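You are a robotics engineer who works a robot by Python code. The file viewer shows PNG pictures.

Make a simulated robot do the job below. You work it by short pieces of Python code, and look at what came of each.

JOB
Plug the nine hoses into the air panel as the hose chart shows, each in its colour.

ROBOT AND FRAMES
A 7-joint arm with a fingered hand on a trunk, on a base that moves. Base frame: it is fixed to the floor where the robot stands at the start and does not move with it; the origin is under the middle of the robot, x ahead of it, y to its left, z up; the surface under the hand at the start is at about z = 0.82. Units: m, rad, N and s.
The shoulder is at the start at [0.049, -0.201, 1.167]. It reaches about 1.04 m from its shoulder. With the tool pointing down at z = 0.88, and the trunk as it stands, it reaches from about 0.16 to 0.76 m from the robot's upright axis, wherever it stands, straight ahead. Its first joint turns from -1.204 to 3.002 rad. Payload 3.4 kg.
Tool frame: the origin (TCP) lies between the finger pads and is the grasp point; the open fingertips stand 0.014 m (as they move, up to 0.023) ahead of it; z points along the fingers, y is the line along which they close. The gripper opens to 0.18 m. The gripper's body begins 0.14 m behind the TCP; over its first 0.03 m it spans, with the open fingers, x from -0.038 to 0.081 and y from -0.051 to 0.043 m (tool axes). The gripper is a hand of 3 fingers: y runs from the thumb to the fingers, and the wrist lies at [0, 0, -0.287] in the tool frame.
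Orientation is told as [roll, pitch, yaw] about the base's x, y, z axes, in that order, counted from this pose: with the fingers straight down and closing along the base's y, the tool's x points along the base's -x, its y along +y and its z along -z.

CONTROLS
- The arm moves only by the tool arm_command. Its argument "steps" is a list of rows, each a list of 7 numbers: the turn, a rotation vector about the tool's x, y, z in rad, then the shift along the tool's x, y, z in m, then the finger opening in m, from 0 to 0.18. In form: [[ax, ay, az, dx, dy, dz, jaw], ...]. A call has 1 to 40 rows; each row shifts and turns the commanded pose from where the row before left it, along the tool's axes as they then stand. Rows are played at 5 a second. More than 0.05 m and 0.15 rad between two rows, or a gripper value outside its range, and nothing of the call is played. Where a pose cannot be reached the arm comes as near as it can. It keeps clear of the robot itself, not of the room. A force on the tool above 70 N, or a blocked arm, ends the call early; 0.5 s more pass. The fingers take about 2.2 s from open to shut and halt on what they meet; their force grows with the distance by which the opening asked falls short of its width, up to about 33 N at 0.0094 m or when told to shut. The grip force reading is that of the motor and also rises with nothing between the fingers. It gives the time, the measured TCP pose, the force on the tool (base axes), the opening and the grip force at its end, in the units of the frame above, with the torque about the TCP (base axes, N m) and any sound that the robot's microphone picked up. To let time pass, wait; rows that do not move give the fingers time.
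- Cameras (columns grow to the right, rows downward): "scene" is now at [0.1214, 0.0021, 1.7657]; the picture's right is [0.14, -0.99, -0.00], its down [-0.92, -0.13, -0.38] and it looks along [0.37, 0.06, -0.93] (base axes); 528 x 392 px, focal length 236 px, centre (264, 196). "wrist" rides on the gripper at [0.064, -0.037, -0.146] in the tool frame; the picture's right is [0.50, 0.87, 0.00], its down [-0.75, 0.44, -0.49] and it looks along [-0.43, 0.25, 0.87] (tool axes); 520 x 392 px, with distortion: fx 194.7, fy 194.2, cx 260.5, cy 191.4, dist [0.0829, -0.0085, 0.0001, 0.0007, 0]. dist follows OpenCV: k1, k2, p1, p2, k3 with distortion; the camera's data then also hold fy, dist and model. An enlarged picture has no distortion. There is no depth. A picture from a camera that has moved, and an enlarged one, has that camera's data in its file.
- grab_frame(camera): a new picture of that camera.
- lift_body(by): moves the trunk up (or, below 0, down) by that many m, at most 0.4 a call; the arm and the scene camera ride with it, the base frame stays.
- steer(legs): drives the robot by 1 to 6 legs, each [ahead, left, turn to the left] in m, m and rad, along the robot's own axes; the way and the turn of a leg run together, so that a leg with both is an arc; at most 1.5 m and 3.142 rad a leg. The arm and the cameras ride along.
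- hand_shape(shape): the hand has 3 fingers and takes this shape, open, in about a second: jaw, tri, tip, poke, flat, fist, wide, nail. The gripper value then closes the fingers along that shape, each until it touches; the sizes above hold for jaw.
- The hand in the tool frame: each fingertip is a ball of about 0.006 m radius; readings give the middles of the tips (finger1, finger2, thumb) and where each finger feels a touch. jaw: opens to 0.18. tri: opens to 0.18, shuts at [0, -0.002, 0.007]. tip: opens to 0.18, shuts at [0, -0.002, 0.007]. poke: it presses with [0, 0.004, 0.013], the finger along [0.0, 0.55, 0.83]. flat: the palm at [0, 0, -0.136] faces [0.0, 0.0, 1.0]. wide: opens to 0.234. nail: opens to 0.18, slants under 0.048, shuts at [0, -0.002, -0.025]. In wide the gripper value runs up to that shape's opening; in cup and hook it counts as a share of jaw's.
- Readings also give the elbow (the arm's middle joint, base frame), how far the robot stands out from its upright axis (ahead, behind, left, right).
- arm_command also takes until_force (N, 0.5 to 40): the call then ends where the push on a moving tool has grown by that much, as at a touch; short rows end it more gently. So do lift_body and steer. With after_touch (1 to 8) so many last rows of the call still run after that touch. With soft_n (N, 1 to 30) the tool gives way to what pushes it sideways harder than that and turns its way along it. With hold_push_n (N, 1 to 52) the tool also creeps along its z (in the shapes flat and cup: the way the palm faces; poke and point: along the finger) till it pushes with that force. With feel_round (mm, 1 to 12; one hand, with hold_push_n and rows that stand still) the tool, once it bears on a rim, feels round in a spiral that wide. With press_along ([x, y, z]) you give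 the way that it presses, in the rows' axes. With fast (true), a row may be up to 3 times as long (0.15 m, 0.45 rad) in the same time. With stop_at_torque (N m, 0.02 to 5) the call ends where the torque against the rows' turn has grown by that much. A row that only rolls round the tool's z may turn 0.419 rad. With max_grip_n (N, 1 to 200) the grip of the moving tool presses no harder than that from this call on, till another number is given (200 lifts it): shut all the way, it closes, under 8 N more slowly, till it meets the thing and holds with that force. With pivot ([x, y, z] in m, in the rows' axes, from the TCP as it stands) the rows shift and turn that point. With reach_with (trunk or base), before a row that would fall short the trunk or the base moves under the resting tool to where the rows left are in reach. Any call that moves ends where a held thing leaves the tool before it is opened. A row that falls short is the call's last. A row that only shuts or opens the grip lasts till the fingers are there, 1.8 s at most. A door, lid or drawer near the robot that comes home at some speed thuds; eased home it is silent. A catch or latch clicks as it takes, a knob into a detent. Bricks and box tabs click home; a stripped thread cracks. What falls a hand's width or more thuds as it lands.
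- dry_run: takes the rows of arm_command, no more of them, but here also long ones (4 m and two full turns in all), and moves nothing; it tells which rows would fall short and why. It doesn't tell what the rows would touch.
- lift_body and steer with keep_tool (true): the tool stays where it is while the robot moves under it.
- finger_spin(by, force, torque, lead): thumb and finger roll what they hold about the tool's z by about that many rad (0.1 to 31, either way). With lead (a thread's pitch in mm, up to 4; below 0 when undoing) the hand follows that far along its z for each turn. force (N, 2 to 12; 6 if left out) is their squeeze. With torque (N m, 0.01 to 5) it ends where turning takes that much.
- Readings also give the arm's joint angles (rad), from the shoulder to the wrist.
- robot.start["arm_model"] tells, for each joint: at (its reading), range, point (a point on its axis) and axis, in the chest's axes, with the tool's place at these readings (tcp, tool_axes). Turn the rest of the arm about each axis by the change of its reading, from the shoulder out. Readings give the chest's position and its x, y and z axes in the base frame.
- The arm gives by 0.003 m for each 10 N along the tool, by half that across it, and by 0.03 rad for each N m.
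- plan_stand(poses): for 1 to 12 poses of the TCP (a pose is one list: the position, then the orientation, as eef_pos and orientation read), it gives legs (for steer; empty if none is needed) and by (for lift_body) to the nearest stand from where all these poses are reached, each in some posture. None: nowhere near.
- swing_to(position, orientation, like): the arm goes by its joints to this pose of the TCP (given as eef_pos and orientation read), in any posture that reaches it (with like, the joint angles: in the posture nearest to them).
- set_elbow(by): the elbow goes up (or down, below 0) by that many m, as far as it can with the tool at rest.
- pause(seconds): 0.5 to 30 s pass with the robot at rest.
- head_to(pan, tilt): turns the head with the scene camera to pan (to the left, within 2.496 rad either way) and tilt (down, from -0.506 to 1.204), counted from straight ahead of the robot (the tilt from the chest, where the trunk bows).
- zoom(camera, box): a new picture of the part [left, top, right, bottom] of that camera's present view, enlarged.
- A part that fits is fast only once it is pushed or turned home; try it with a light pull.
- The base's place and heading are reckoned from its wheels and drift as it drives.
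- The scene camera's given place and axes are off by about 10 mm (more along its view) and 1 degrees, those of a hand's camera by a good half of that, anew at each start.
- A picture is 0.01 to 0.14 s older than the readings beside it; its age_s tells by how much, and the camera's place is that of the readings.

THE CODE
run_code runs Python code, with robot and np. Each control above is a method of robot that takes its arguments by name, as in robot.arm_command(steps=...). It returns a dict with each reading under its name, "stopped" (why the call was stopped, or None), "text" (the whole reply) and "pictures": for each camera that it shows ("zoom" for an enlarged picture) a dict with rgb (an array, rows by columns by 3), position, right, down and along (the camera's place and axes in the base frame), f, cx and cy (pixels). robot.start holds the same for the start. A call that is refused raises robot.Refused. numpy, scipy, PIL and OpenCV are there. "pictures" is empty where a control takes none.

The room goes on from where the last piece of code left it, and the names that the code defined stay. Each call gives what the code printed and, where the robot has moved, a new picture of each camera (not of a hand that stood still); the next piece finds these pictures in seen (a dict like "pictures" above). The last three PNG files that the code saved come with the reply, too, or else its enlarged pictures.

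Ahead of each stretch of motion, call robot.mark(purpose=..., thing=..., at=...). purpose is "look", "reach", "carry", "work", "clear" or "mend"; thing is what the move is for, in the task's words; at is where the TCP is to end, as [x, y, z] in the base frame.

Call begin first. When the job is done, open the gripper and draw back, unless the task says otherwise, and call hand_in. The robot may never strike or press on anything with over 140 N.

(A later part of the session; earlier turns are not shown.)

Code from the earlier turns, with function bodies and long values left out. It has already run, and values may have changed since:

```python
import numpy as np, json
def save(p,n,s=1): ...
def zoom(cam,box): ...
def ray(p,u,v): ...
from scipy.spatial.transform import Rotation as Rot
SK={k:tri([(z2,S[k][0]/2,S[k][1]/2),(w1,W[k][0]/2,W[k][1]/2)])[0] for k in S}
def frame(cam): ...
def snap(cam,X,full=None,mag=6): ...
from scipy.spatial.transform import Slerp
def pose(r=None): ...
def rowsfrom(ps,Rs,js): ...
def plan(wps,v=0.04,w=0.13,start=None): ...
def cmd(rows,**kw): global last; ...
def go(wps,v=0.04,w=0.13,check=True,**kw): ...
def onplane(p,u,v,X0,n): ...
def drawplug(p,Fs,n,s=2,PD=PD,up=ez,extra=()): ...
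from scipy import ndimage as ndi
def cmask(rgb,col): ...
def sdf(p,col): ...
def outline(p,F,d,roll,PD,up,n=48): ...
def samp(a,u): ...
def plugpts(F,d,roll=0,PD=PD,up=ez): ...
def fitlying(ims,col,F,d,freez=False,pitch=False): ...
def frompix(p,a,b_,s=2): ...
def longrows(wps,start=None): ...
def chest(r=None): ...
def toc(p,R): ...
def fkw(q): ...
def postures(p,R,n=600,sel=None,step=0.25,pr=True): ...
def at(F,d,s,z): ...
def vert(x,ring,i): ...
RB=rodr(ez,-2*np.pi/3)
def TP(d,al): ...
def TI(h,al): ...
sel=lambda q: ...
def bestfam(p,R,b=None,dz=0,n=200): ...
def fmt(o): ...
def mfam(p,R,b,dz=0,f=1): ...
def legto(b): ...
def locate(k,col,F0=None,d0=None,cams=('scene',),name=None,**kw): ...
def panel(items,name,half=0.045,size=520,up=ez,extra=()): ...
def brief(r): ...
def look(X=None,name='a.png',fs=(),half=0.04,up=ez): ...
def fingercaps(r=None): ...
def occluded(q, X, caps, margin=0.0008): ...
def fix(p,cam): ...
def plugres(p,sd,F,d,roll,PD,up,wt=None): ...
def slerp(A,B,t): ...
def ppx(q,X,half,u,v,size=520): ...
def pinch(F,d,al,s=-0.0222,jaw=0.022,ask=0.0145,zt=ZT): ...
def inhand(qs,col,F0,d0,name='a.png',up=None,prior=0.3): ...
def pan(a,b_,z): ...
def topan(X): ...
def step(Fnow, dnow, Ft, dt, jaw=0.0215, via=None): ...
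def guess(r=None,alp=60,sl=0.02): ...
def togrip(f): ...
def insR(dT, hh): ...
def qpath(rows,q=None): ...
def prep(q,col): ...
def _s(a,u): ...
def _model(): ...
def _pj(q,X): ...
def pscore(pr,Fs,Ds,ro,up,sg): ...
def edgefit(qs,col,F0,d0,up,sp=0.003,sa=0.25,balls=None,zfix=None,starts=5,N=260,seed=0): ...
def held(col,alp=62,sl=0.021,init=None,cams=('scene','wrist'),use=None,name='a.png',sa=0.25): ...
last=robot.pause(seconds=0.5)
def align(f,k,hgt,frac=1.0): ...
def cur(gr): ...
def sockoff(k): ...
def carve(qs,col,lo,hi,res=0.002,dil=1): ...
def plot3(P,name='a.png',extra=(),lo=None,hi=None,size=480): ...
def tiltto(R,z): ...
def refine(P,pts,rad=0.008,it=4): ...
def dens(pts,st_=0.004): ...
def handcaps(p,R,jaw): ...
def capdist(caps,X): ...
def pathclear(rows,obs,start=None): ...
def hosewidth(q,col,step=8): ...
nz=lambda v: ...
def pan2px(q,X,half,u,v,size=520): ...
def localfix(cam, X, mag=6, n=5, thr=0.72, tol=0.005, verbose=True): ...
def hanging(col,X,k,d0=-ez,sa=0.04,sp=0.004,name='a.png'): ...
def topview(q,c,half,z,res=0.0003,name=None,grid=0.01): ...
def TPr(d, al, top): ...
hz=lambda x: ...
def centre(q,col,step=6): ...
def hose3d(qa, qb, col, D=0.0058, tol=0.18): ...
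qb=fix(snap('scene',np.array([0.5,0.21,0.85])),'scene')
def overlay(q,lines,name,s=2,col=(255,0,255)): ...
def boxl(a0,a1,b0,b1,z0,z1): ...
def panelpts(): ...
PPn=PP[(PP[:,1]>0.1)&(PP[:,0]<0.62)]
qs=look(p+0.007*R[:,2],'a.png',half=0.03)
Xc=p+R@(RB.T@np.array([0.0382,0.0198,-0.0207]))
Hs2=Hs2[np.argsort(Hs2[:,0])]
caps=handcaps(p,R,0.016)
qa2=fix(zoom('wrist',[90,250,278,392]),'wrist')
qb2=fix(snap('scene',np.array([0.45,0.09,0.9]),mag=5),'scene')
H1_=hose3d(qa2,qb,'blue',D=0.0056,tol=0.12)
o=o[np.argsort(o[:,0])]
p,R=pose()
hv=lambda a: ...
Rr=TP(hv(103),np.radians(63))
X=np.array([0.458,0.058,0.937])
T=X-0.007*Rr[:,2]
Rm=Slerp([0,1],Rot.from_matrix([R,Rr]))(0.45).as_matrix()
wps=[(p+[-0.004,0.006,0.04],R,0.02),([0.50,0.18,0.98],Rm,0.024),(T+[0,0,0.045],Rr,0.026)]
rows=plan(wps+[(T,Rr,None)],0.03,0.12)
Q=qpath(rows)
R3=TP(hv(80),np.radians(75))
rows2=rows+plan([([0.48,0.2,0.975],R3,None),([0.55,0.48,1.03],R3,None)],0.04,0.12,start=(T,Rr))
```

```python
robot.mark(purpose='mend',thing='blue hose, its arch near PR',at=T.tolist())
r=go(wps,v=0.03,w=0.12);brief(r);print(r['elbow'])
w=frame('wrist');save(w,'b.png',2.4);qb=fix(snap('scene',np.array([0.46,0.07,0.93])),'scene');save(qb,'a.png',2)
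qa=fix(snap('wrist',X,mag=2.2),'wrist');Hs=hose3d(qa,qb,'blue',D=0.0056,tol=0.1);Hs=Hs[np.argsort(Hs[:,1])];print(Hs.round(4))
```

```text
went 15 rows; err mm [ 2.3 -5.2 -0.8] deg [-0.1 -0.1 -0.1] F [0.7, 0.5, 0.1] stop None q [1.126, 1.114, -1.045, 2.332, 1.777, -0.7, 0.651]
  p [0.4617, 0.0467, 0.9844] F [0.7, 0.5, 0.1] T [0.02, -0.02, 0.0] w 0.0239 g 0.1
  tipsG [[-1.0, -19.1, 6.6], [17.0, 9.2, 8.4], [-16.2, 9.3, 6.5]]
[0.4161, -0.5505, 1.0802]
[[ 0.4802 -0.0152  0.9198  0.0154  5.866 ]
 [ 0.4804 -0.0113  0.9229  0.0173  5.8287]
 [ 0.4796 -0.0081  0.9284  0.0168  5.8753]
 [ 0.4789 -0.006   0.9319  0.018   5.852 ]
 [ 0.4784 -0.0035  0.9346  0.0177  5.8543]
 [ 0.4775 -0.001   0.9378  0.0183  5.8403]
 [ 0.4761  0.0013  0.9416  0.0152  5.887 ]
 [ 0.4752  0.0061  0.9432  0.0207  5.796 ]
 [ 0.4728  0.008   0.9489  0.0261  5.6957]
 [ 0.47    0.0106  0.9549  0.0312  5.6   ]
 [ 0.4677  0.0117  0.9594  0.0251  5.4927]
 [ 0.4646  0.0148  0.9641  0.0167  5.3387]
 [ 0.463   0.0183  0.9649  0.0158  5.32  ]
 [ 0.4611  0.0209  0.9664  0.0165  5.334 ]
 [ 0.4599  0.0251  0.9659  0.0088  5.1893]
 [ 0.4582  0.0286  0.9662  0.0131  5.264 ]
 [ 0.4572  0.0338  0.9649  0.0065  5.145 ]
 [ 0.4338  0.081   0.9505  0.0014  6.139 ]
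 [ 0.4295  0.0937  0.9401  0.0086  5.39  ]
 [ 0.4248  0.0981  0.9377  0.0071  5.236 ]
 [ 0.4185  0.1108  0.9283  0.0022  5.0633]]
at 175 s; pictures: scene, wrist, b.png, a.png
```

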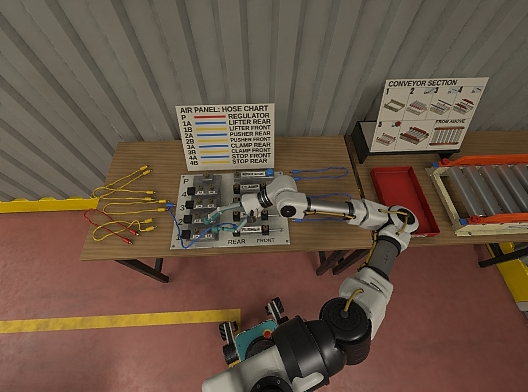

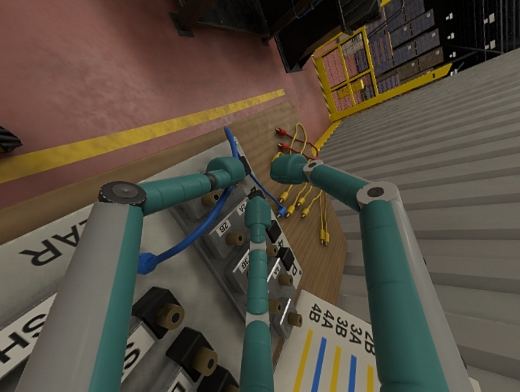

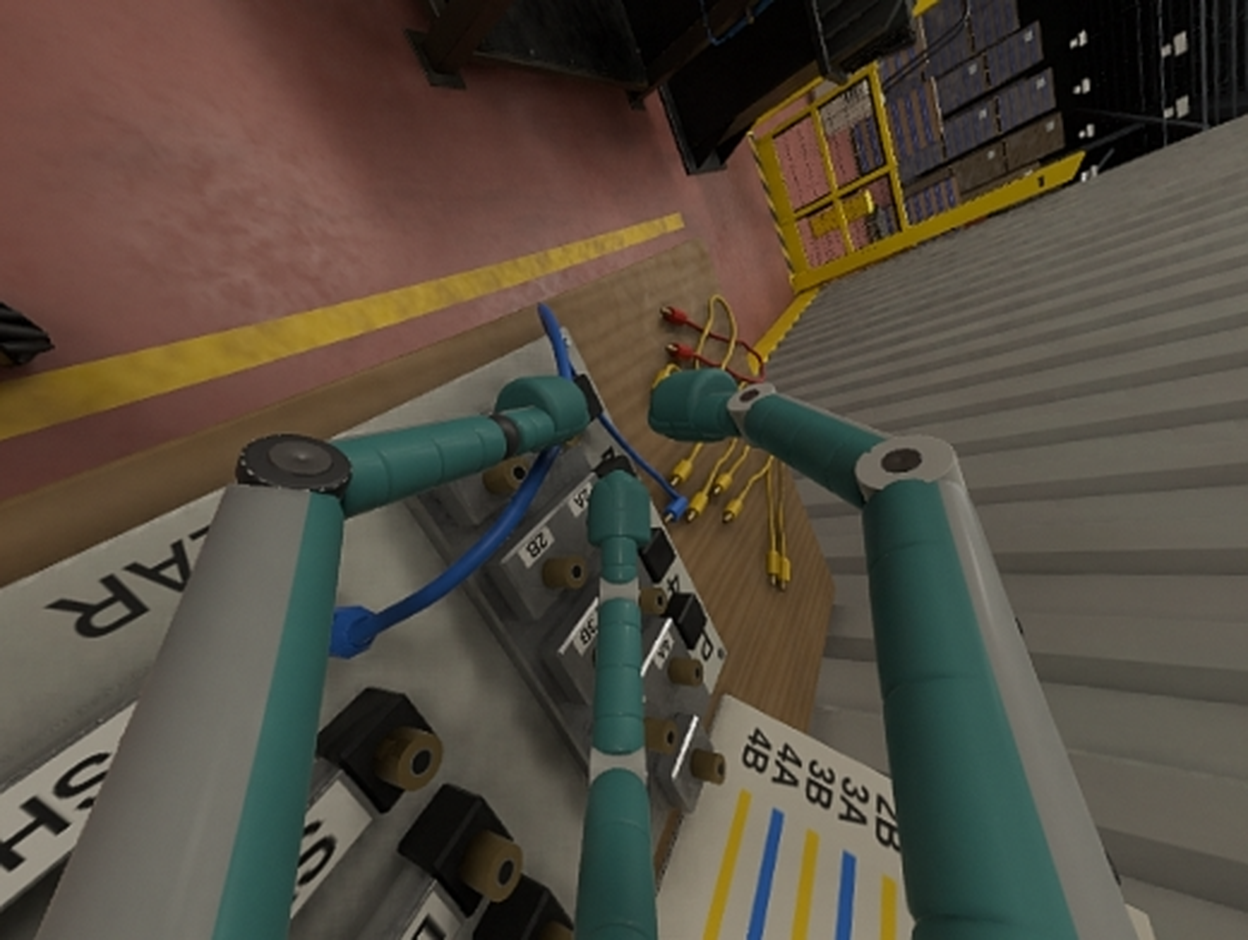

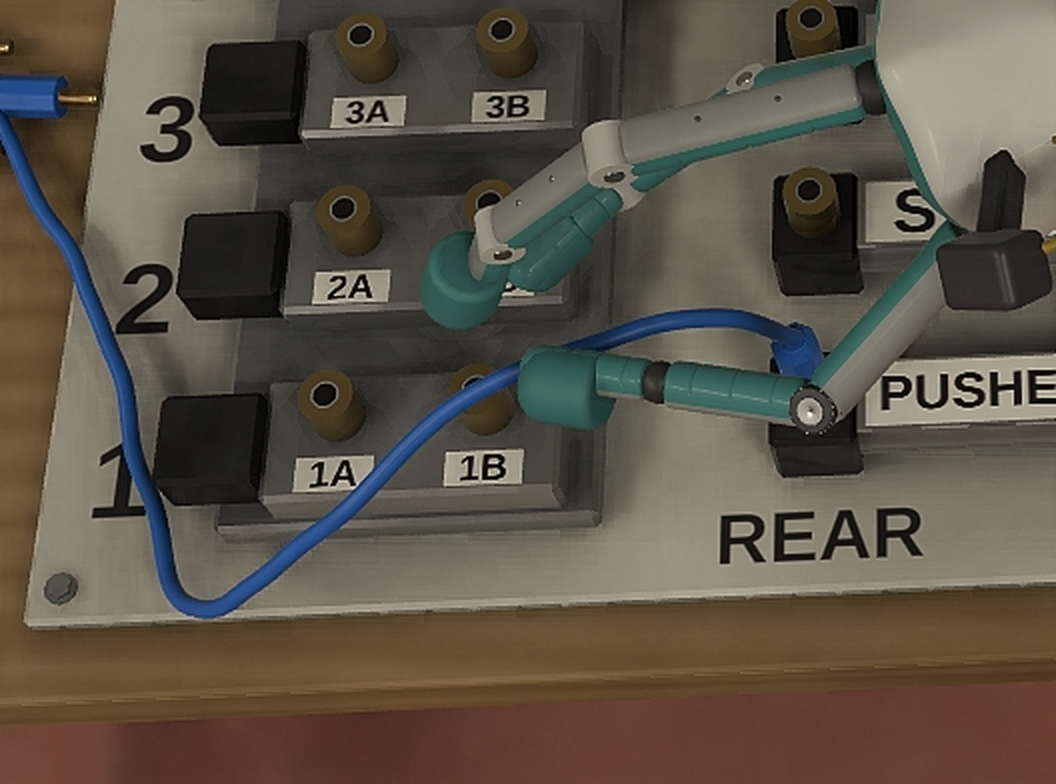

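```python
def bywidth(Xs,col,D=0.0056):
    full=fix(frame('wrist'),'wrist');out=[]
    for X in Xs:
        q=fix(snap('wrist',np.array(X),full,mag=6),'wrist')
        for u,v,w_,an in centre(q,col,22):
            if w_>22 and 12<u<508 and 12<v<380: out.append([*(q['position']+ray(q,u,v)*D/an),w_])
    return np.array(out)
B_=bywidth([[0.475,0.005,0.94],[0.455,0.055,0.945],[0.42,0.12,0.92]],'blue');B_=B_[np.argsort(B_[:,1])]
m=ndi.binary_opening(cmask(qb['rgb'],'blue')[0]);dt=ndi.distance_transform_edt(m);uv=_pj(qb,B_[:,:3])
print(np.c_[B_.round(4),dt[np.clip(uv[:,1].astype(int),0,391),np.clip(uv[:,0].astype(int),0,527)].round(1)])
overlay(qb,[[x-[0.001,0,0],x+[0.001,0,0]] for x in B_[:,:3]]+[[x-[0,0.001,0],x+[0,0.001,0]] for x in B_[:,:3]],'a.png',col=(255,255,0))
```

```text
[[ 0.4735 -0.0226  0.939  49.75    0.    ]
 [ 0.4768 -0.0171  0.9321 46.25    1.4   ]
 [ 0.4762 -0.0144  0.9365 46.5     1.4   ]
 [ 0.4755 -0.0117  0.941  46.75    1.4   ]
 [ 0.475  -0.0092  0.9441 46.75    2.    ]
 [ 0.4743 -0.0067  0.9468 46.75    2.    ]
 [ 0.4739 -0.0022  0.948  46.      2.    ]
 [ 0.4724  0.0022  0.9513 45.75    2.    ]
 [ 0.4709  0.0053  0.9545 45.75    3.    ]
 [ 0.4704  0.0091  0.9548 45.      2.    ]
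 [ 0.469   0.0117  0.957  45.      2.2   ]
 [ 0.4677  0.0163  0.9575 44.25    2.    ]
 [ 0.4657  0.0191  0.9598 44.25    2.2   ]
 [ 0.4653  0.0193  0.9605 44.      2.    ]
 [ 0.4644  0.0231  0.9596 43.5     2.2   ]
 [ 0.4637  0.0243  0.9602 43.      2.8   ]
 [ 0.4614  0.0261  0.9627 43.25    3.2   ]
 [ 0.4544  0.0273  0.9739 45.75    4.    ]
 [ 0.4598  0.03    0.9627 42.5     3.    ]
 [ 0.4594  0.0365  0.9595 40.75    2.8   ]
 [ 0.4328  0.057   0.9714 40.5     0.    ]
 [ 0.4329  0.0579  0.9705 39.75    0.    ]
 [ 0.4304  0.0932  0.9404 31.75    5.    ]
 [ 0.4261  0.1014  0.9345 30.5     2.    ]
 [ 0.4218  0.1084  0.9296 29.5     1.    ]
 [ 0.4116  0.1389  0.9051 25.5     0.    ]
 [ 0.4044  0.155   0.8911 23.75    0.    ]]
at 175 s; pictures: a.png
```

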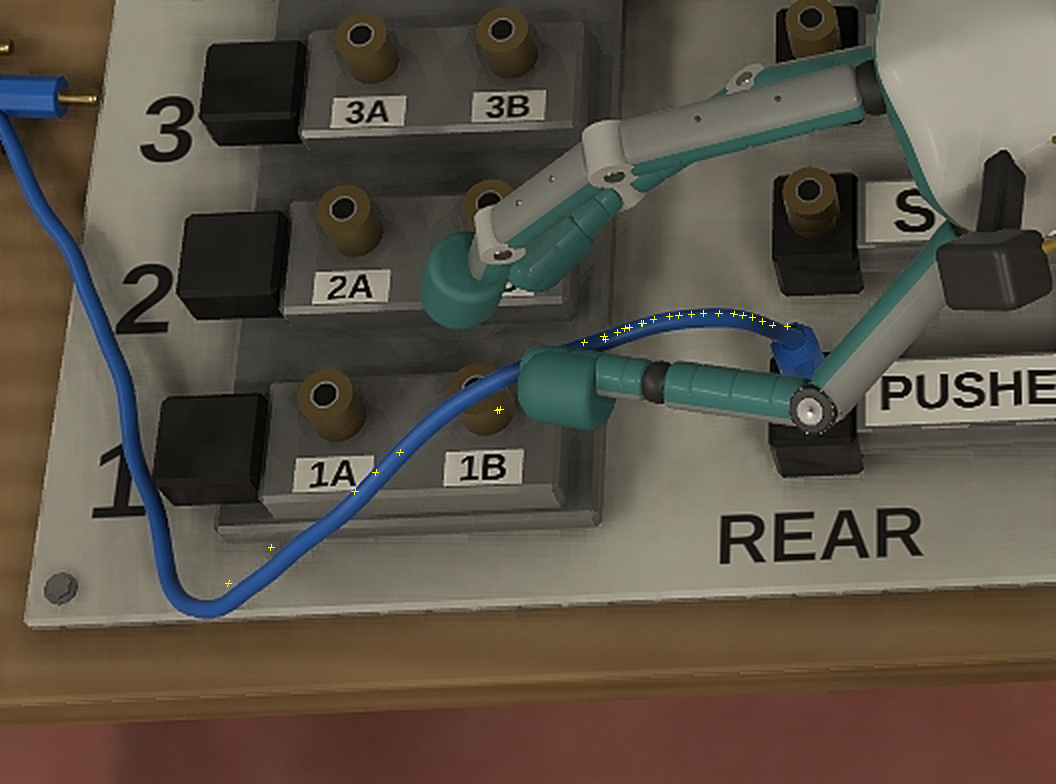

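```python
Rr=TP(hv(111),np.radians(62));X=np.array([0.452,0.056,0.9545]);T=X-0.007*Rr[:,2]
robot.mark(purpose='mend',thing='blue hose, its arch near PR',at=T.tolist())
r=go([(T+[0,0,0.018],Rr,None),(T,Rr,None),(T,Rr,None)],v=0.008,w=0.06);brief(r)
def ringcheck(col,name='a.png',D=0.0056):
    p,R=pose();c=p+0.007*R[:,2];qs=look(c,name,half=0.03);q=fix(snap('wrist',c,mag=6),'wrist');out=[]
    m=ndi.binary_opening(cmask(qs[0]['rgb'],col)[0]);dt=ndi.distance_transform_edt(m)
    for u,v,w_,an in centre(q,col,18):
        if w_>22 and 12<u<508 and 12<v<380:
            X=q['position']+ray(q,u,v)*D/an;uv=_pj(qs[0],X[None])[0];out.append([*(RB@R.T@(X-p)*1000),w_,dt[int(np.clip(uv[1],0,391)),int(np.clip(uv[0],0,527))]])
    out=np.array(sorted(out,key=lambda a:a[2]));print(out.round(1));return out,qs
o,qs=ringcheck('blue')
```

```text
went 5 rows; err mm [0.1 1.3 0. ] deg [-0.  -0.1  0.1] F [-0.8, 0.9, 0.2] stop None q [1.101, 1.045, -1.026, 2.227, 1.927, -0.813, 0.426]
  p [0.4543, 0.0515, 0.9578] F [-0.8, 0.9, 0.2] T [0.02, -0.01, 0.01] w 0.0239 g 0.0
  tipsG [[-1.0, -19.1, 6.6], [17.0, 9.2, 8.4], [-16.2, 9.3, 6.5]]
[[ -3.6  10.  -22.9  47.5   3.2]
 [ -4.    7.7 -19.5  46.8   3. ]
 [ -3.7   5.7 -14.7  45.5   3.6]
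 [ -4.    3.3 -11.1  44.8   3. ]
 [ -3.4   1.8  -5.2  43.2   3. ]
 [ -2.3   0.5   3.   41.2   3.2]
 [ -1.5  -0.8  12.2  39.2   3.6]
 [ -1.5  -1.9  21.4  37.5   1.4]
 [ -1.5  -2.3  29.8  36.    3.6]
 [ -1.2  -2.2  40.2  34.2   3.6]
 [ -1.7  -2.3  48.8  33.    2.2]
 [ -4.1  -3.1  51.9  32.8   3.6]
 [ -7.4  -4.3  52.2  33.    4.2]
 [ -7.3  -3.5  64.6  31.2   1.4]
 [-10.2  -4.2  66.3  31.2   3.6]]
at 176 s; pictures: scene, wrist, a.png
```

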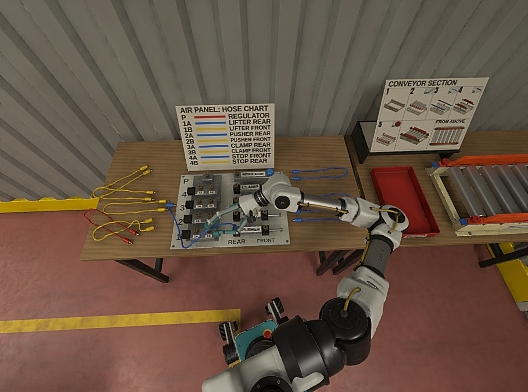

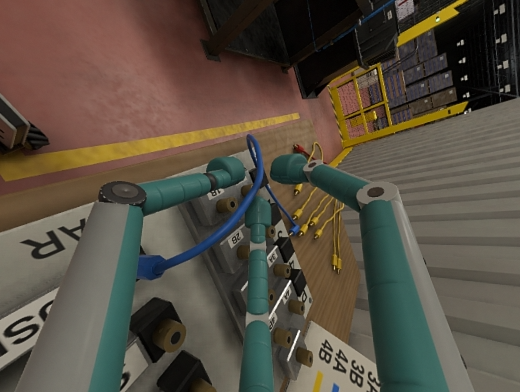

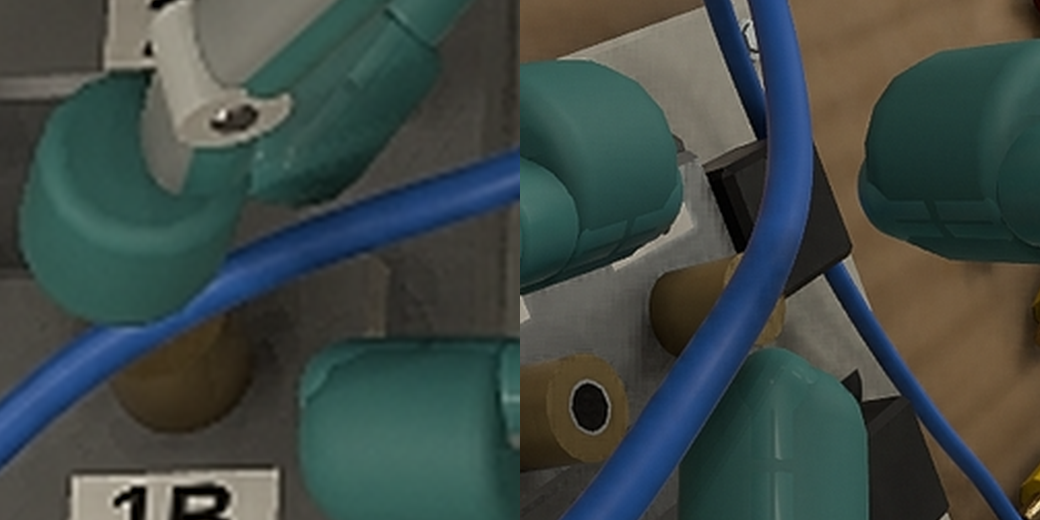

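```python
p,R=pose();T=p+R@RB.T@np.array([-0.0015,0,0])
js=[0.026,0.020,0.014,0.010,0.0058,0.0058]
r=cmd(rowsfrom([p,T,T,T,T,T],[R]*6,js),max_grip_n=12);brief(r)
p,R=pose();R2=TP(hv(92),np.radians(76));T2=np.array([0.478,0.125,0.958])
robot.mark(purpose='mend',thing='blue hose: run the fingers along it to its free plug',at=[0.665,0.44,0.99])
r=go([(T2,R2,None)],v=0.005,w=0.04,until_force=6);brief(r)
p,R=pose();look(p+0.007*R[:,2],'a.png',half=0.03);save(frame('wrist'),'b.png',2)
```

```text
p [0.453, 0.0505, 0.9583] F [0.8, 0.2, 0.4] T [0.0, 0.04, -0.01] w 0.0104 g 12.0
  tipsG [[0.4, -9.3, 6.1], [6.3, 4.2, 5.9], [-6.6, 4.4, 5.9]]
  > mean force: [0.15, 0.12, 0.02]
went 16 rows; err mm [-16.8 -55.2  -2.8] deg [  9.5   1.7 -13.5] F [0.6, -4.0, 0.2] stop stopped in row 7: the force on the tool changed by as much as was asked; the commanded pose now lies on the row's line, as far along as the tool got q [1.058, 1.045, -1.059, 2.262, 1.808, -0.658, 0.513]
  p [0.4612, 0.0698, 0.9552] F [0.6, -4.0, 0.2] T [0.04, -0.02, 0.0] w 0.0104 g 12.3
  tipsG [[-1.4, -7.8, 6.4], [5.0, 5.0, 6.3], [-8.3, 4.4, 6.3]]
  > stopped in row 7: the force on the tool changed by as much as was asked; the commanded pose now lies on the row's line, as far along as the tool got
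at 180 s; pictures: scene, wrist, a.png, b.png
```

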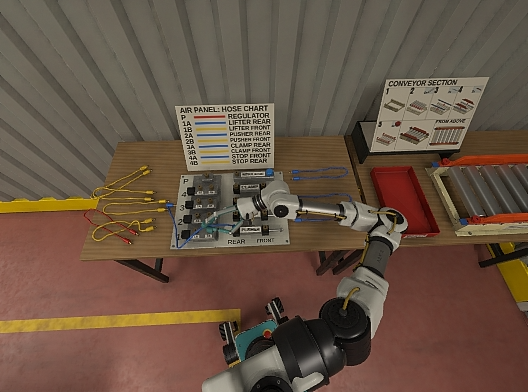

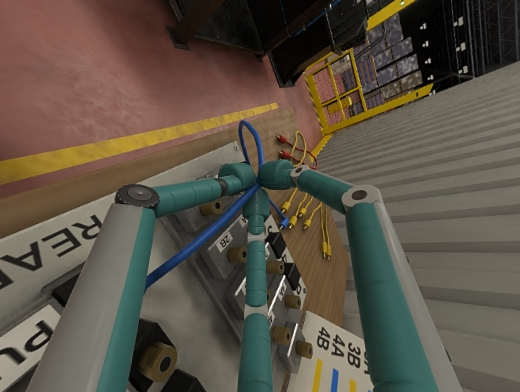

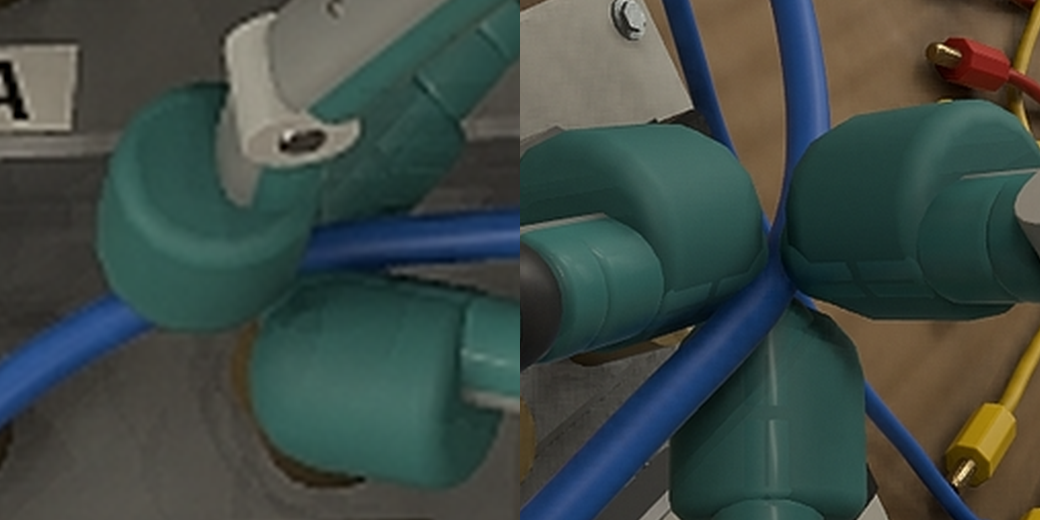

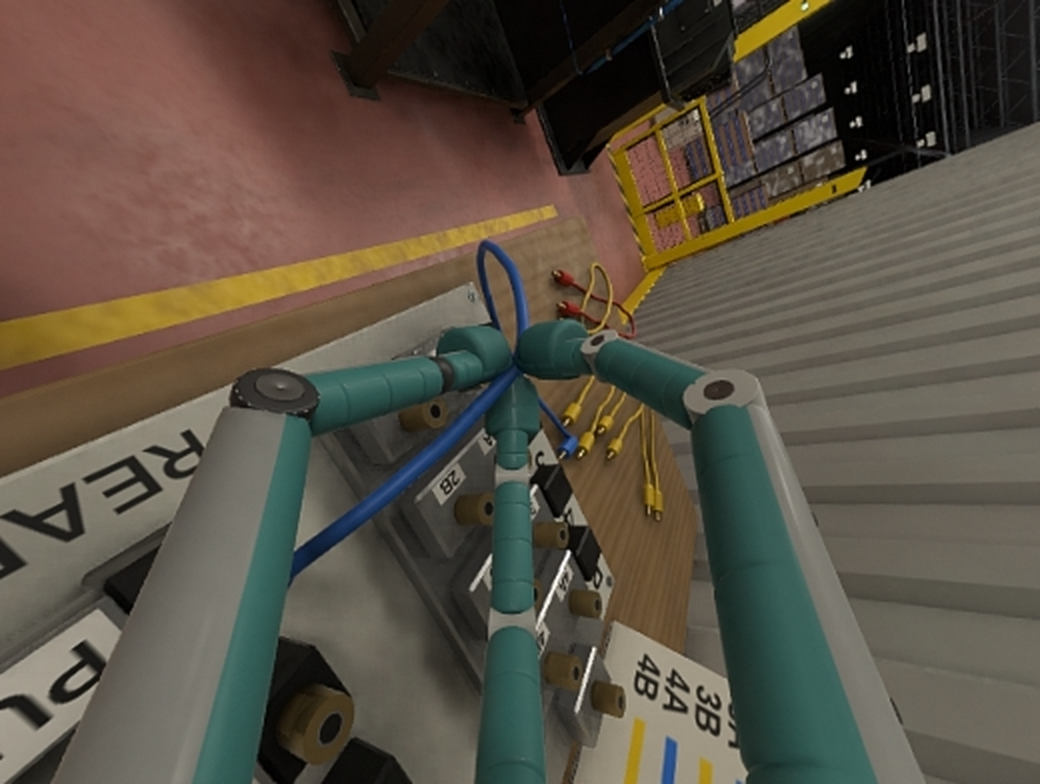

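```python
p,R=pose();c=p+0.007*R[:,2];A_=SK['PR']+[0,0,0.033];L0=np.linalg.norm(c-A_);print(L0)
R2=TP(hv(94),np.radians(80));c2=A_+(L0-0.002)*nz([-0.07,0.95,0.3])
r=go([(c2-0.007*R2[:,2],R2,None)],v=0.008,w=0.06);brief(r)
r=cmd([[0,0,0,0,0,0,0.0058]]*3,max_grip_n=1.5);brief(r)
p,R=pose();look(p+0.007*R[:,2],'a.png',half=0.03)
```

```text
0.10825755839603524
went 6 rows; err mm [ 1.2 -2.1  0.5] deg [0.4 0.2 0.2] F [1.1, -2.1, -0.2] stop None q [0.855, 1.112, -1.1, 2.328, 1.593, -0.237, 0.579]
  p [0.4744, 0.0693, 0.9469] F [1.1, -2.1, -0.2] T [0.02, -0.01, 0.04] w 0.0105 g 11.9
  tipsG [[-1.8, -8.5, 6.4], [5.5, 5.0, 5.6], [-8.3, 4.4, 6.3]]
  p [0.4742, 0.069, 0.9467] F [-0.2, -2.3, 0.0] T [-0.01, 0.01, 0.03] w 0.0069 g 1.4
  tipsG [[-0.5, -8.4, 6.5], [5.4, 4.9, 6.5], [-7.1, 4.1, 7.0]]
  > mean force: [-0.07, -1.98, 0.03]
at 183 s; pictures: scene, wrist, a.png
```

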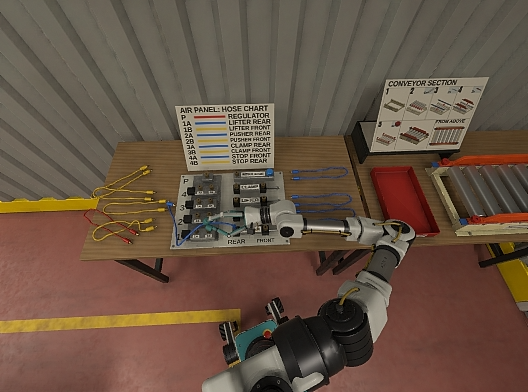

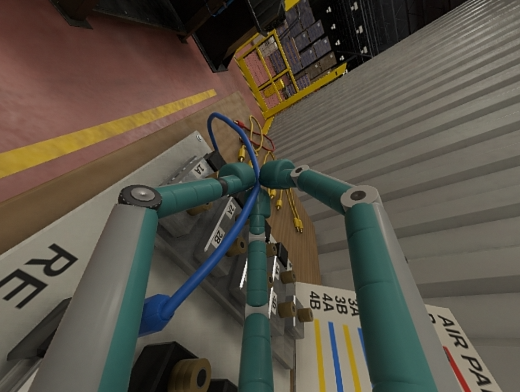

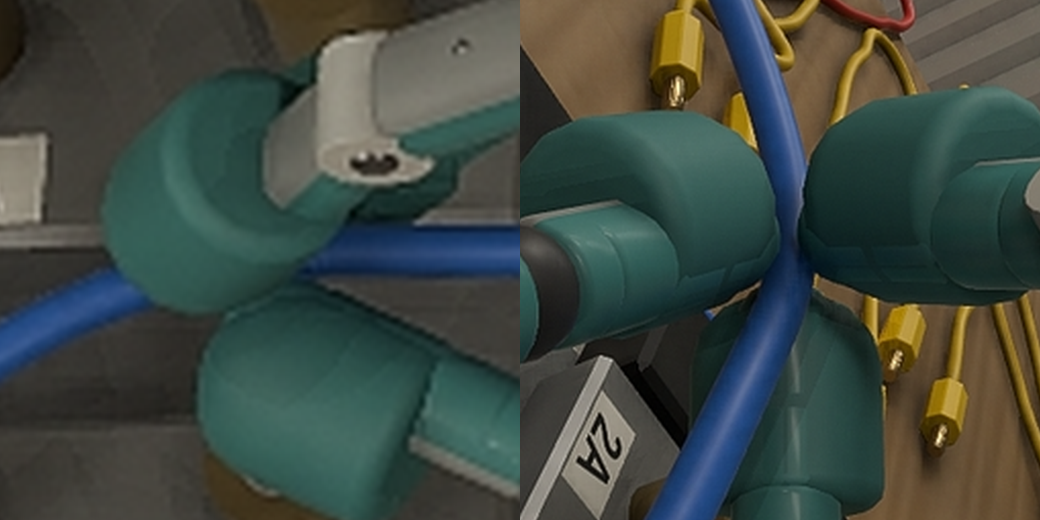

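```python
p,R=pose();R2=TP(hv(82),np.radians(80));c2=A_+0.19*nz([0.1,0.97,0.22])
r=go([(c2-0.007*R2[:,2],R2,None)],v=0.005,w=0.04,until_force=5,max_grip_n=1.0);brief(r)
p,R=pose();print(np.linalg.norm(p+0.007*R[:,2]-A_));look(p+0.007*R[:,2],'a.png',half=0.03)
```

```text
went 18 rows; err mm [-21.4 -77.7  -9.4] deg [  0.5  -0.3 -10.6] F [0.5, -2.3, 0.6] stop stopped in row 4: the force on the tool changed by as much as was asked; the commanded pose now lies on the row's line, as far along as the tool got q [0.845, 1.093, -1.127, 2.332, 1.386, -0.215, 0.761]
  p [0.4768, 0.077, 0.9469] F [0.5, -2.3, 0.6] T [-0.01, 0.0, 0.0] w 0.005 g 1.2
  tipsG [[-0.7, -8.0, 7.4], [7.2, 3.8, 6.5], [-8.7, 4.7, 7.8]]
  > stopped in row 4: the force on the tool changed by as much as was asked; the commanded pose now lies on the row's line, as far along as the tool got
0.11154729166442452
at 184 s; pictures: scene, wrist, a.png
```

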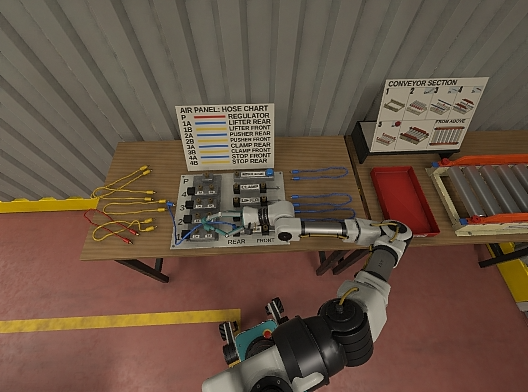

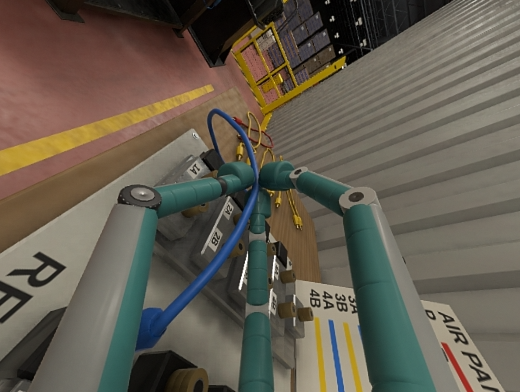

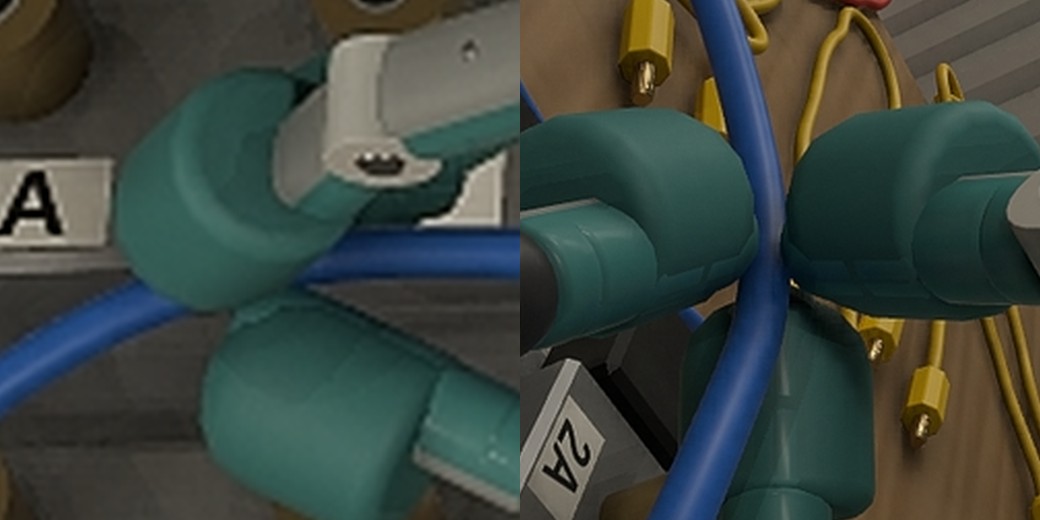

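```python
r=go([(c2-0.007*R2[:,2],R2,None)],v=0.005,w=0.04,until_force=5);brief(r)
p,R=pose();print(np.linalg.norm(p+0.007*R[:,2]-A_));look(p+0.007*R[:,2],'a.png',half=0.03)
```

```text
went 17 rows; err mm [-20.8 -72.   -7.4] deg [ 0.4 -0.1 -8.7] F [-0.2, -2.3, 0.2] stop stopped in row 4: the force on the tool changed by as much as was asked; the commanded pose now lies on the row's line, as far along as the tool got q [0.745, 1.052, -1.058, 2.339, 1.143, -0.239, 0.951]
  p [0.4774, 0.0827, 0.9489] F [-0.2, -2.3, 0.2] T [0.0, -0.02, 0.01] w 0.0049 g 0.9
  tipsG [[0.6, -7.3, 6.5], [7.1, 3.4, 7.9], [-8.7, 4.7, 7.8]]
  > stopped in row 4: the force on the tool changed by as much as was asked; the commanded pose now lies on the row's line, as far along as the tool got
0.1175690496771242
at 186 s; pictures: scene, wrist, a.png
```

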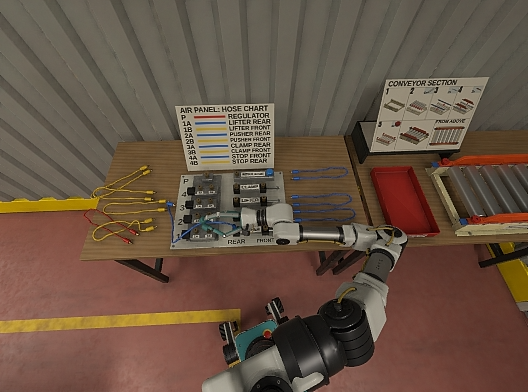

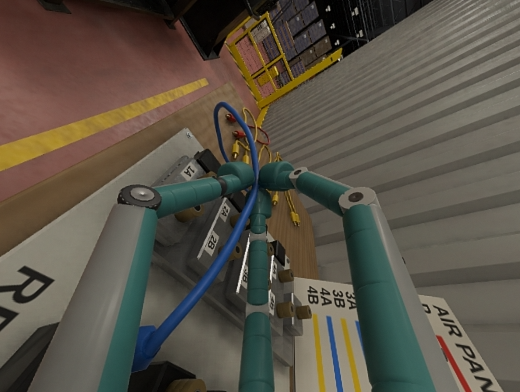

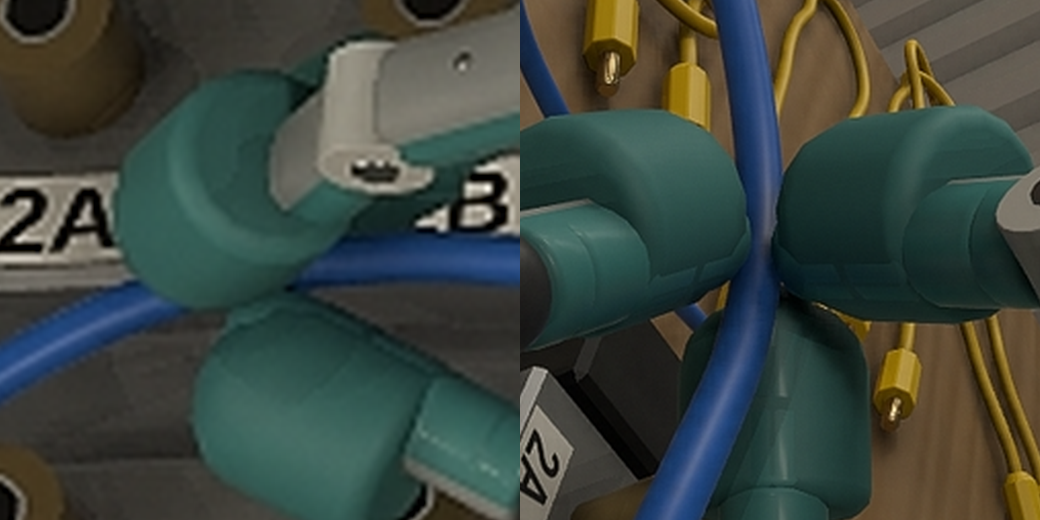

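```python
p,R=pose();T=p+[-0.008,-0.006,0]
r=cmd(rowsfrom([p,T,T,T,T,T,T],[R]*7,[0,0.0058,0.0058,0.0068,0.0068,0.0068,0.0068]),max_grip_n=12);brief(r)
p,R=pose();print(np.linalg.norm(p+0.007*R[:,2]-A_));look(p+0.007*R[:,2],'a.png',half=0.022)
```

```text
p [0.4704, 0.0785, 0.948] F [-0.4, -0.3, 1.0] T [-0.03, 0.01, -0.02] w 0.0067 g 0.0
  tipsG [[0.2, -10.3, 7.0], [8.8, 4.2, 6.5], [-8.2, 4.5, 7.3]]
  > mean force: [-0.03, -0.58, -0.08]
0.11368524114783701
at 188 s; pictures: scene, wrist, a.png
```

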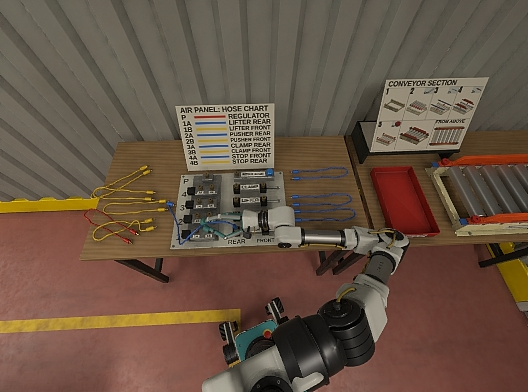

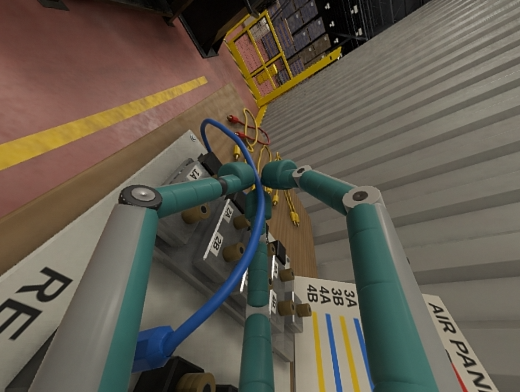

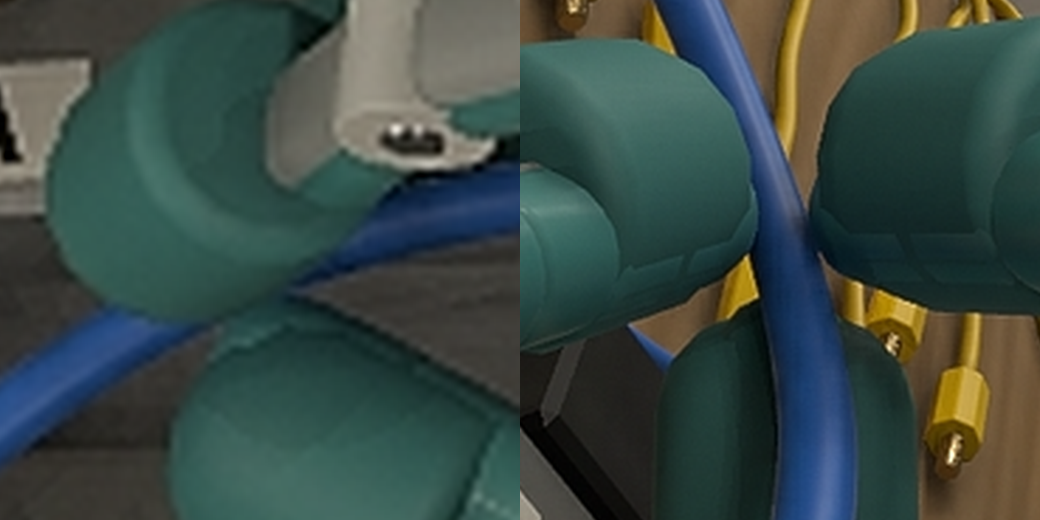

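```python
r=go([(c2-0.007*R2[:,2],R2,None)],v=0.005,w=0.04,until_force=4);brief(r)
p,R=pose();print(np.linalg.norm(p+0.007*R[:,2]-A_));look(p+0.007*R[:,2],'a.png',half=0.022)
```

```text
went 17 rows; err mm [-2.4  0.4  0.4] deg [ 0.2 -0.2 -0.1] F [-0.5, -0.4, -0.2] stop None q [0.555, 0.682, -0.853, 2.269, 0.639, -0.541, 1.25]
  p [0.4958, 0.1551, 0.9567] F [-0.5, -0.4, -0.2] T [-0.03, -0.04, 0.01] w 0.0069 g 0.0
  tipsG [[0.2, -10.3, 7.0], [8.8, 4.2, 6.5], [-8.2, 4.5, 7.3]]
0.1902100753338441
at 192 s; pictures: scene, wrist, a.png
```

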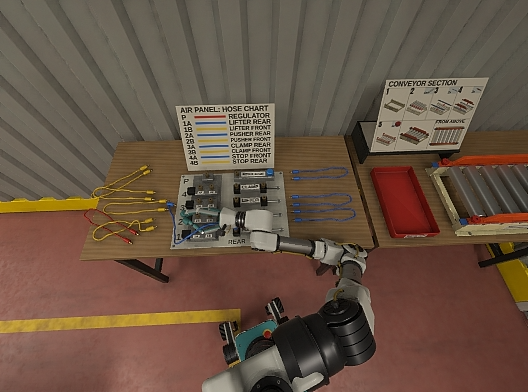

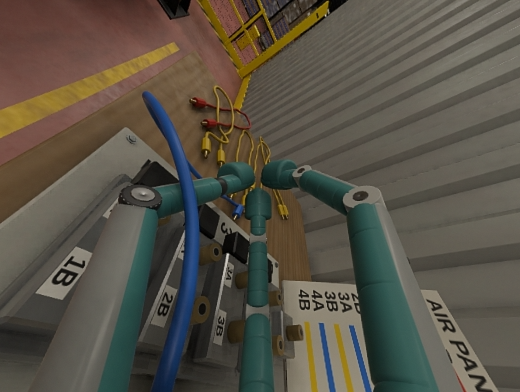

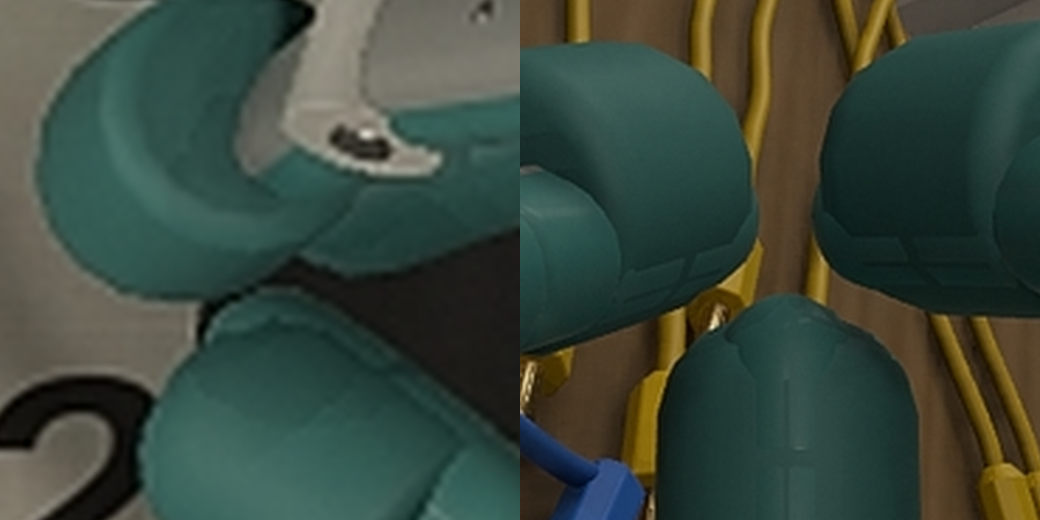

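```python
print(last['elbow'],last['chest position'])
p,R=pose();save(snap('scene',p,mag=4),'a.png',2)
for hd,al_ in ((60,65),(50,60),(45,55)):
    R2=TP(hv(hd),np.radians(al_));wps=[([0.56,0.24,0.99],Slerp([0,1],Rot.from_matrix([R,R2]))(0.5).as_matrix(),0.002),([0.66,0.27,1.01],R2,None),([0.74,0.30,1.0],R2,None)]
    rows=plan(wps,0.02,0.08);print(robot.dry_run(steps=rows)['text'].split('\n')[0]);Q=qpath(rows);print(Q[[3,8,-1]].round(2),np.array([fkw(q[:7])[2][3] for q in Q[[3,8,-1]]]).round(3))
```

```text
[0.3552, -0.4577, 0.897] [0.03, -0.1375, 1.1689]
every row is in reach
[[ 0.69  0.44 -0.85  2.14  0.48 -0.82  1.38  0.  ]
 [ 0.87  0.28 -0.85  1.93  0.43 -1.02  1.47  0.  ]
 [ 1.08  0.16 -0.85  1.45  0.55 -0.9   1.36  0.  ]] [[ 0.378 -0.356  0.881]
 [ 0.412 -0.279  0.914]
 [ 0.443 -0.216  0.974]]
every row is in reach
[[ 0.67  0.39 -0.85  2.15  0.4  -0.91  1.44  0.  ]
 [ 0.88  0.19 -0.85  1.92  0.29 -1.21  1.58  0.  ]
 [ 1.1   0.06 -0.84  1.42  0.34 -1.09  1.53  0.  ]] [[ 0.371 -0.341  0.873]
 [ 0.403 -0.244  0.911]
 [ 0.431 -0.179  0.977]]
every row is in reach
[[ 0.68  0.37 -0.85  2.16  0.38 -0.97  1.48  0.  ]
 [ 0.92  0.15 -0.87  1.9   0.27 -1.33  1.64  0.  ]
 [ 1.15  0.01 -0.85  1.36  0.32 -1.21  1.6   0.  ]] [[ 0.372 -0.333  0.873]
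 [ 0.407 -0.224  0.921]
 [ 0.432 -0.156  0.995]]
at 192 s; pictures: scene, wrist, a.png
```

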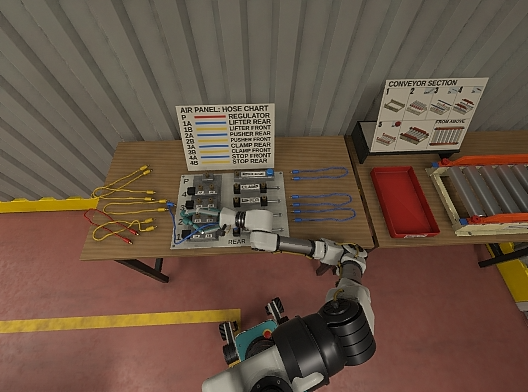

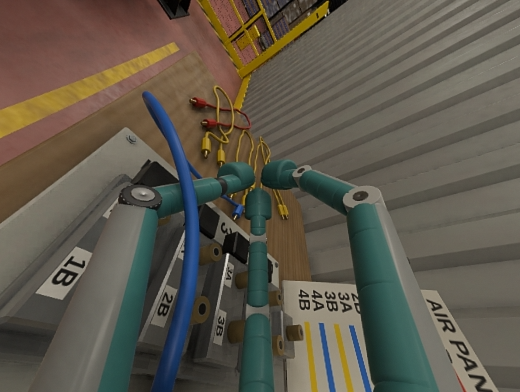

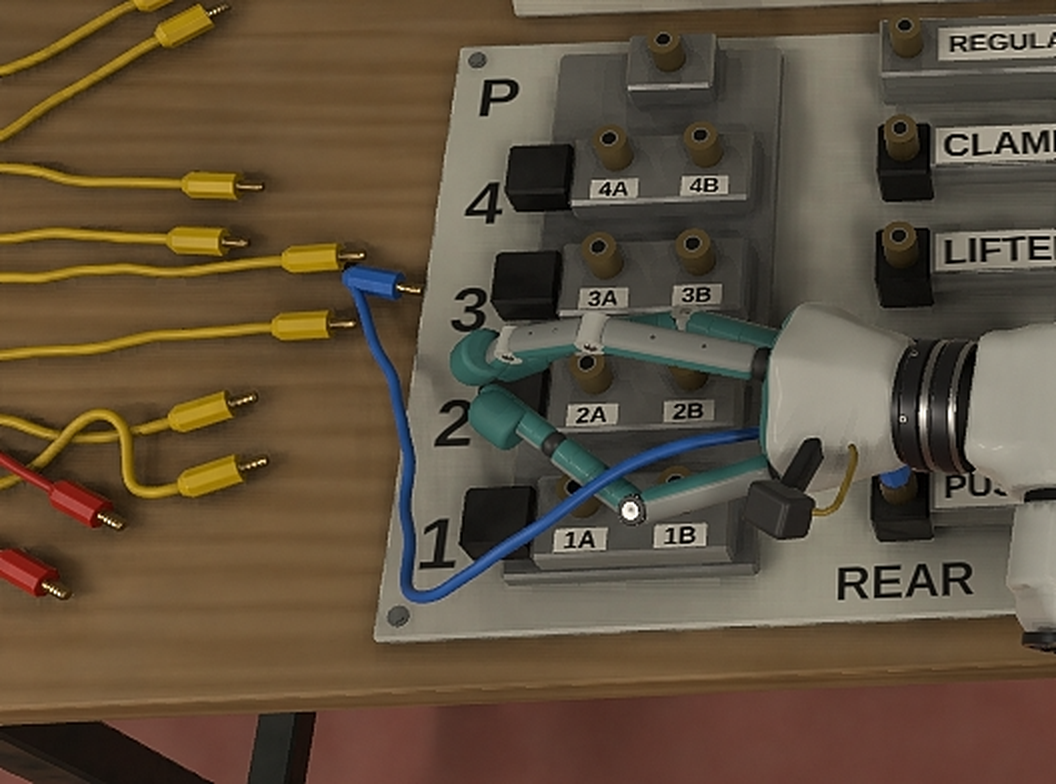

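```python
robot.mark(purpose='mend',thing='elbow up, clear of the table',at=pose()[0].tolist())
last=robot.set_elbow(by=0.27);brief(last);print(last['elbow'],last['joint angles'])
p,R=pose()
for hd,al_ in ((60,65),(50,60),(45,55)):
    R2=TP(hv(hd),np.radians(al_));wps=[([0.56,0.24,0.99],Slerp([0,1],Rot.from_matrix([R,R2]))(0.5).as_matrix(),0.002),([0.66,0.27,1.01],R2,None),([0.74,0.30,1.0],R2,None)]
    rows=plan(wps,0.02,0.08);print(robot.dry_run(steps=rows)['text'].split('\n')[0]);Q=qpath(rows);print(Q[[3,8,-1]].round(2),np.array([fkw(q[:7])[2][3] for q in Q[[3,8,-1]]]).round(3))
```

```text
p [0.496, 0.1553, 0.9563] F [0.7, 0.6, 1.5] T [-0.17, 0.02, -0.04] w 0.0069 g 0.1
  tipsG [[0.2, -10.3, 7.0], [8.8, 4.2, 6.5], [-8.2, 4.5, 7.3]]
  > out of reach, approached as far as the arm can: row 1
[0.442, -0.479, 1.0322] [1.145, 0.899, -1.573, 2.044, -0.625, -0.168, 2.791]
every row is in reach
[[ 1.51  0.72 -1.87  1.99 -0.31 -0.42  2.79  0.  ]
 [ 1.77  0.55 -2.01  1.86  0.05 -0.52  2.76  0.  ]
 [ 1.81  0.35 -2.09  1.41  0.3  -0.29  2.68  0.  ]] [[ 0.494 -0.402  1.11 ]
 [ 0.508 -0.339  1.188]
 [ 0.505 -0.264  1.204]]
every row is in reach
[[ 1.56  0.69 -1.91  2.03 -0.23 -0.53  2.78  0.  ]
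 [ 1.82  0.48 -2.02  1.91  0.24 -0.72  2.75  0.  ]
 [ 1.86  0.28 -2.09  1.46  0.57 -0.55  2.59  0.  ]] [[ 0.498 -0.393  1.124]
 [ 0.507 -0.314  1.208]
 [ 0.498 -0.237  1.225]]
every row is in reach
[[ 1.61  0.68 -1.95  2.06 -0.17 -0.58  2.78  0.  ]
 [ 1.89  0.43 -2.04  1.92  0.4  -0.79  2.74  0.  ]
 [ 1.92  0.21 -2.1   1.44  0.8  -0.64  2.52  0.  ]] [[ 0.501 -0.386  1.137]
 [ 0.504 -0.297  1.232]
 [ 0.488 -0.214  1.246]]
at 194 s; pictures: scene, wrist
```

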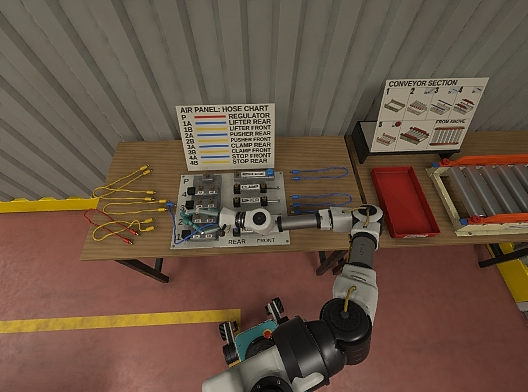

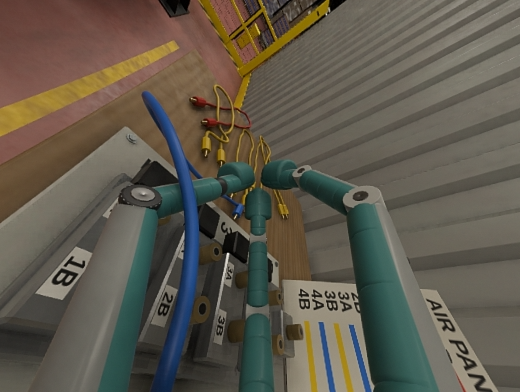

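```python
p,R=pose();R2=TP(hv(52),np.radians(62));Rm=Slerp([0,1],Rot.from_matrix([R,R2]))(0.6).as_matrix()
robot.mark(purpose='mend',thing='blue hose: lift its free plug out and lay it straight',at=[0.675,0.31,1.04])
r=go([(p+[0.005,0.01,0.004],R,0.002),([0.56,0.25,0.995],Rm,0.002)],v=0.005,w=0.05,until_force=4,max_grip_n=6);brief(r);print(r['elbow'])
p,R=pose();save(snap('scene',p-[0,0,0.06],mag=4),'a.png',2);save(frame('wrist'),'b.png',2)
```

```text
went 25 rows; err mm [ 0.5 -1.1  1.9] deg [-0.5  0.3 -0.1] F [-0.3, -0.8, 0.5] stop None q [1.518, 0.579, -1.768, 2.03, 0.082, -0.752, 2.532]
  p [0.5605, 0.2489, 0.9969] F [-0.3, -0.8, 0.5] T [0.02, 0.01, -0.02] w 0.0001 g 5.4
  tipsG [[-0.3, -6.1, 8.7], [4.3, 2.4, 8.6], [-3.4, 1.5, 7.5]]
[0.5009, -0.3513, 1.1098]
at 201 s; pictures: scene, wrist, a.png, b.png
```

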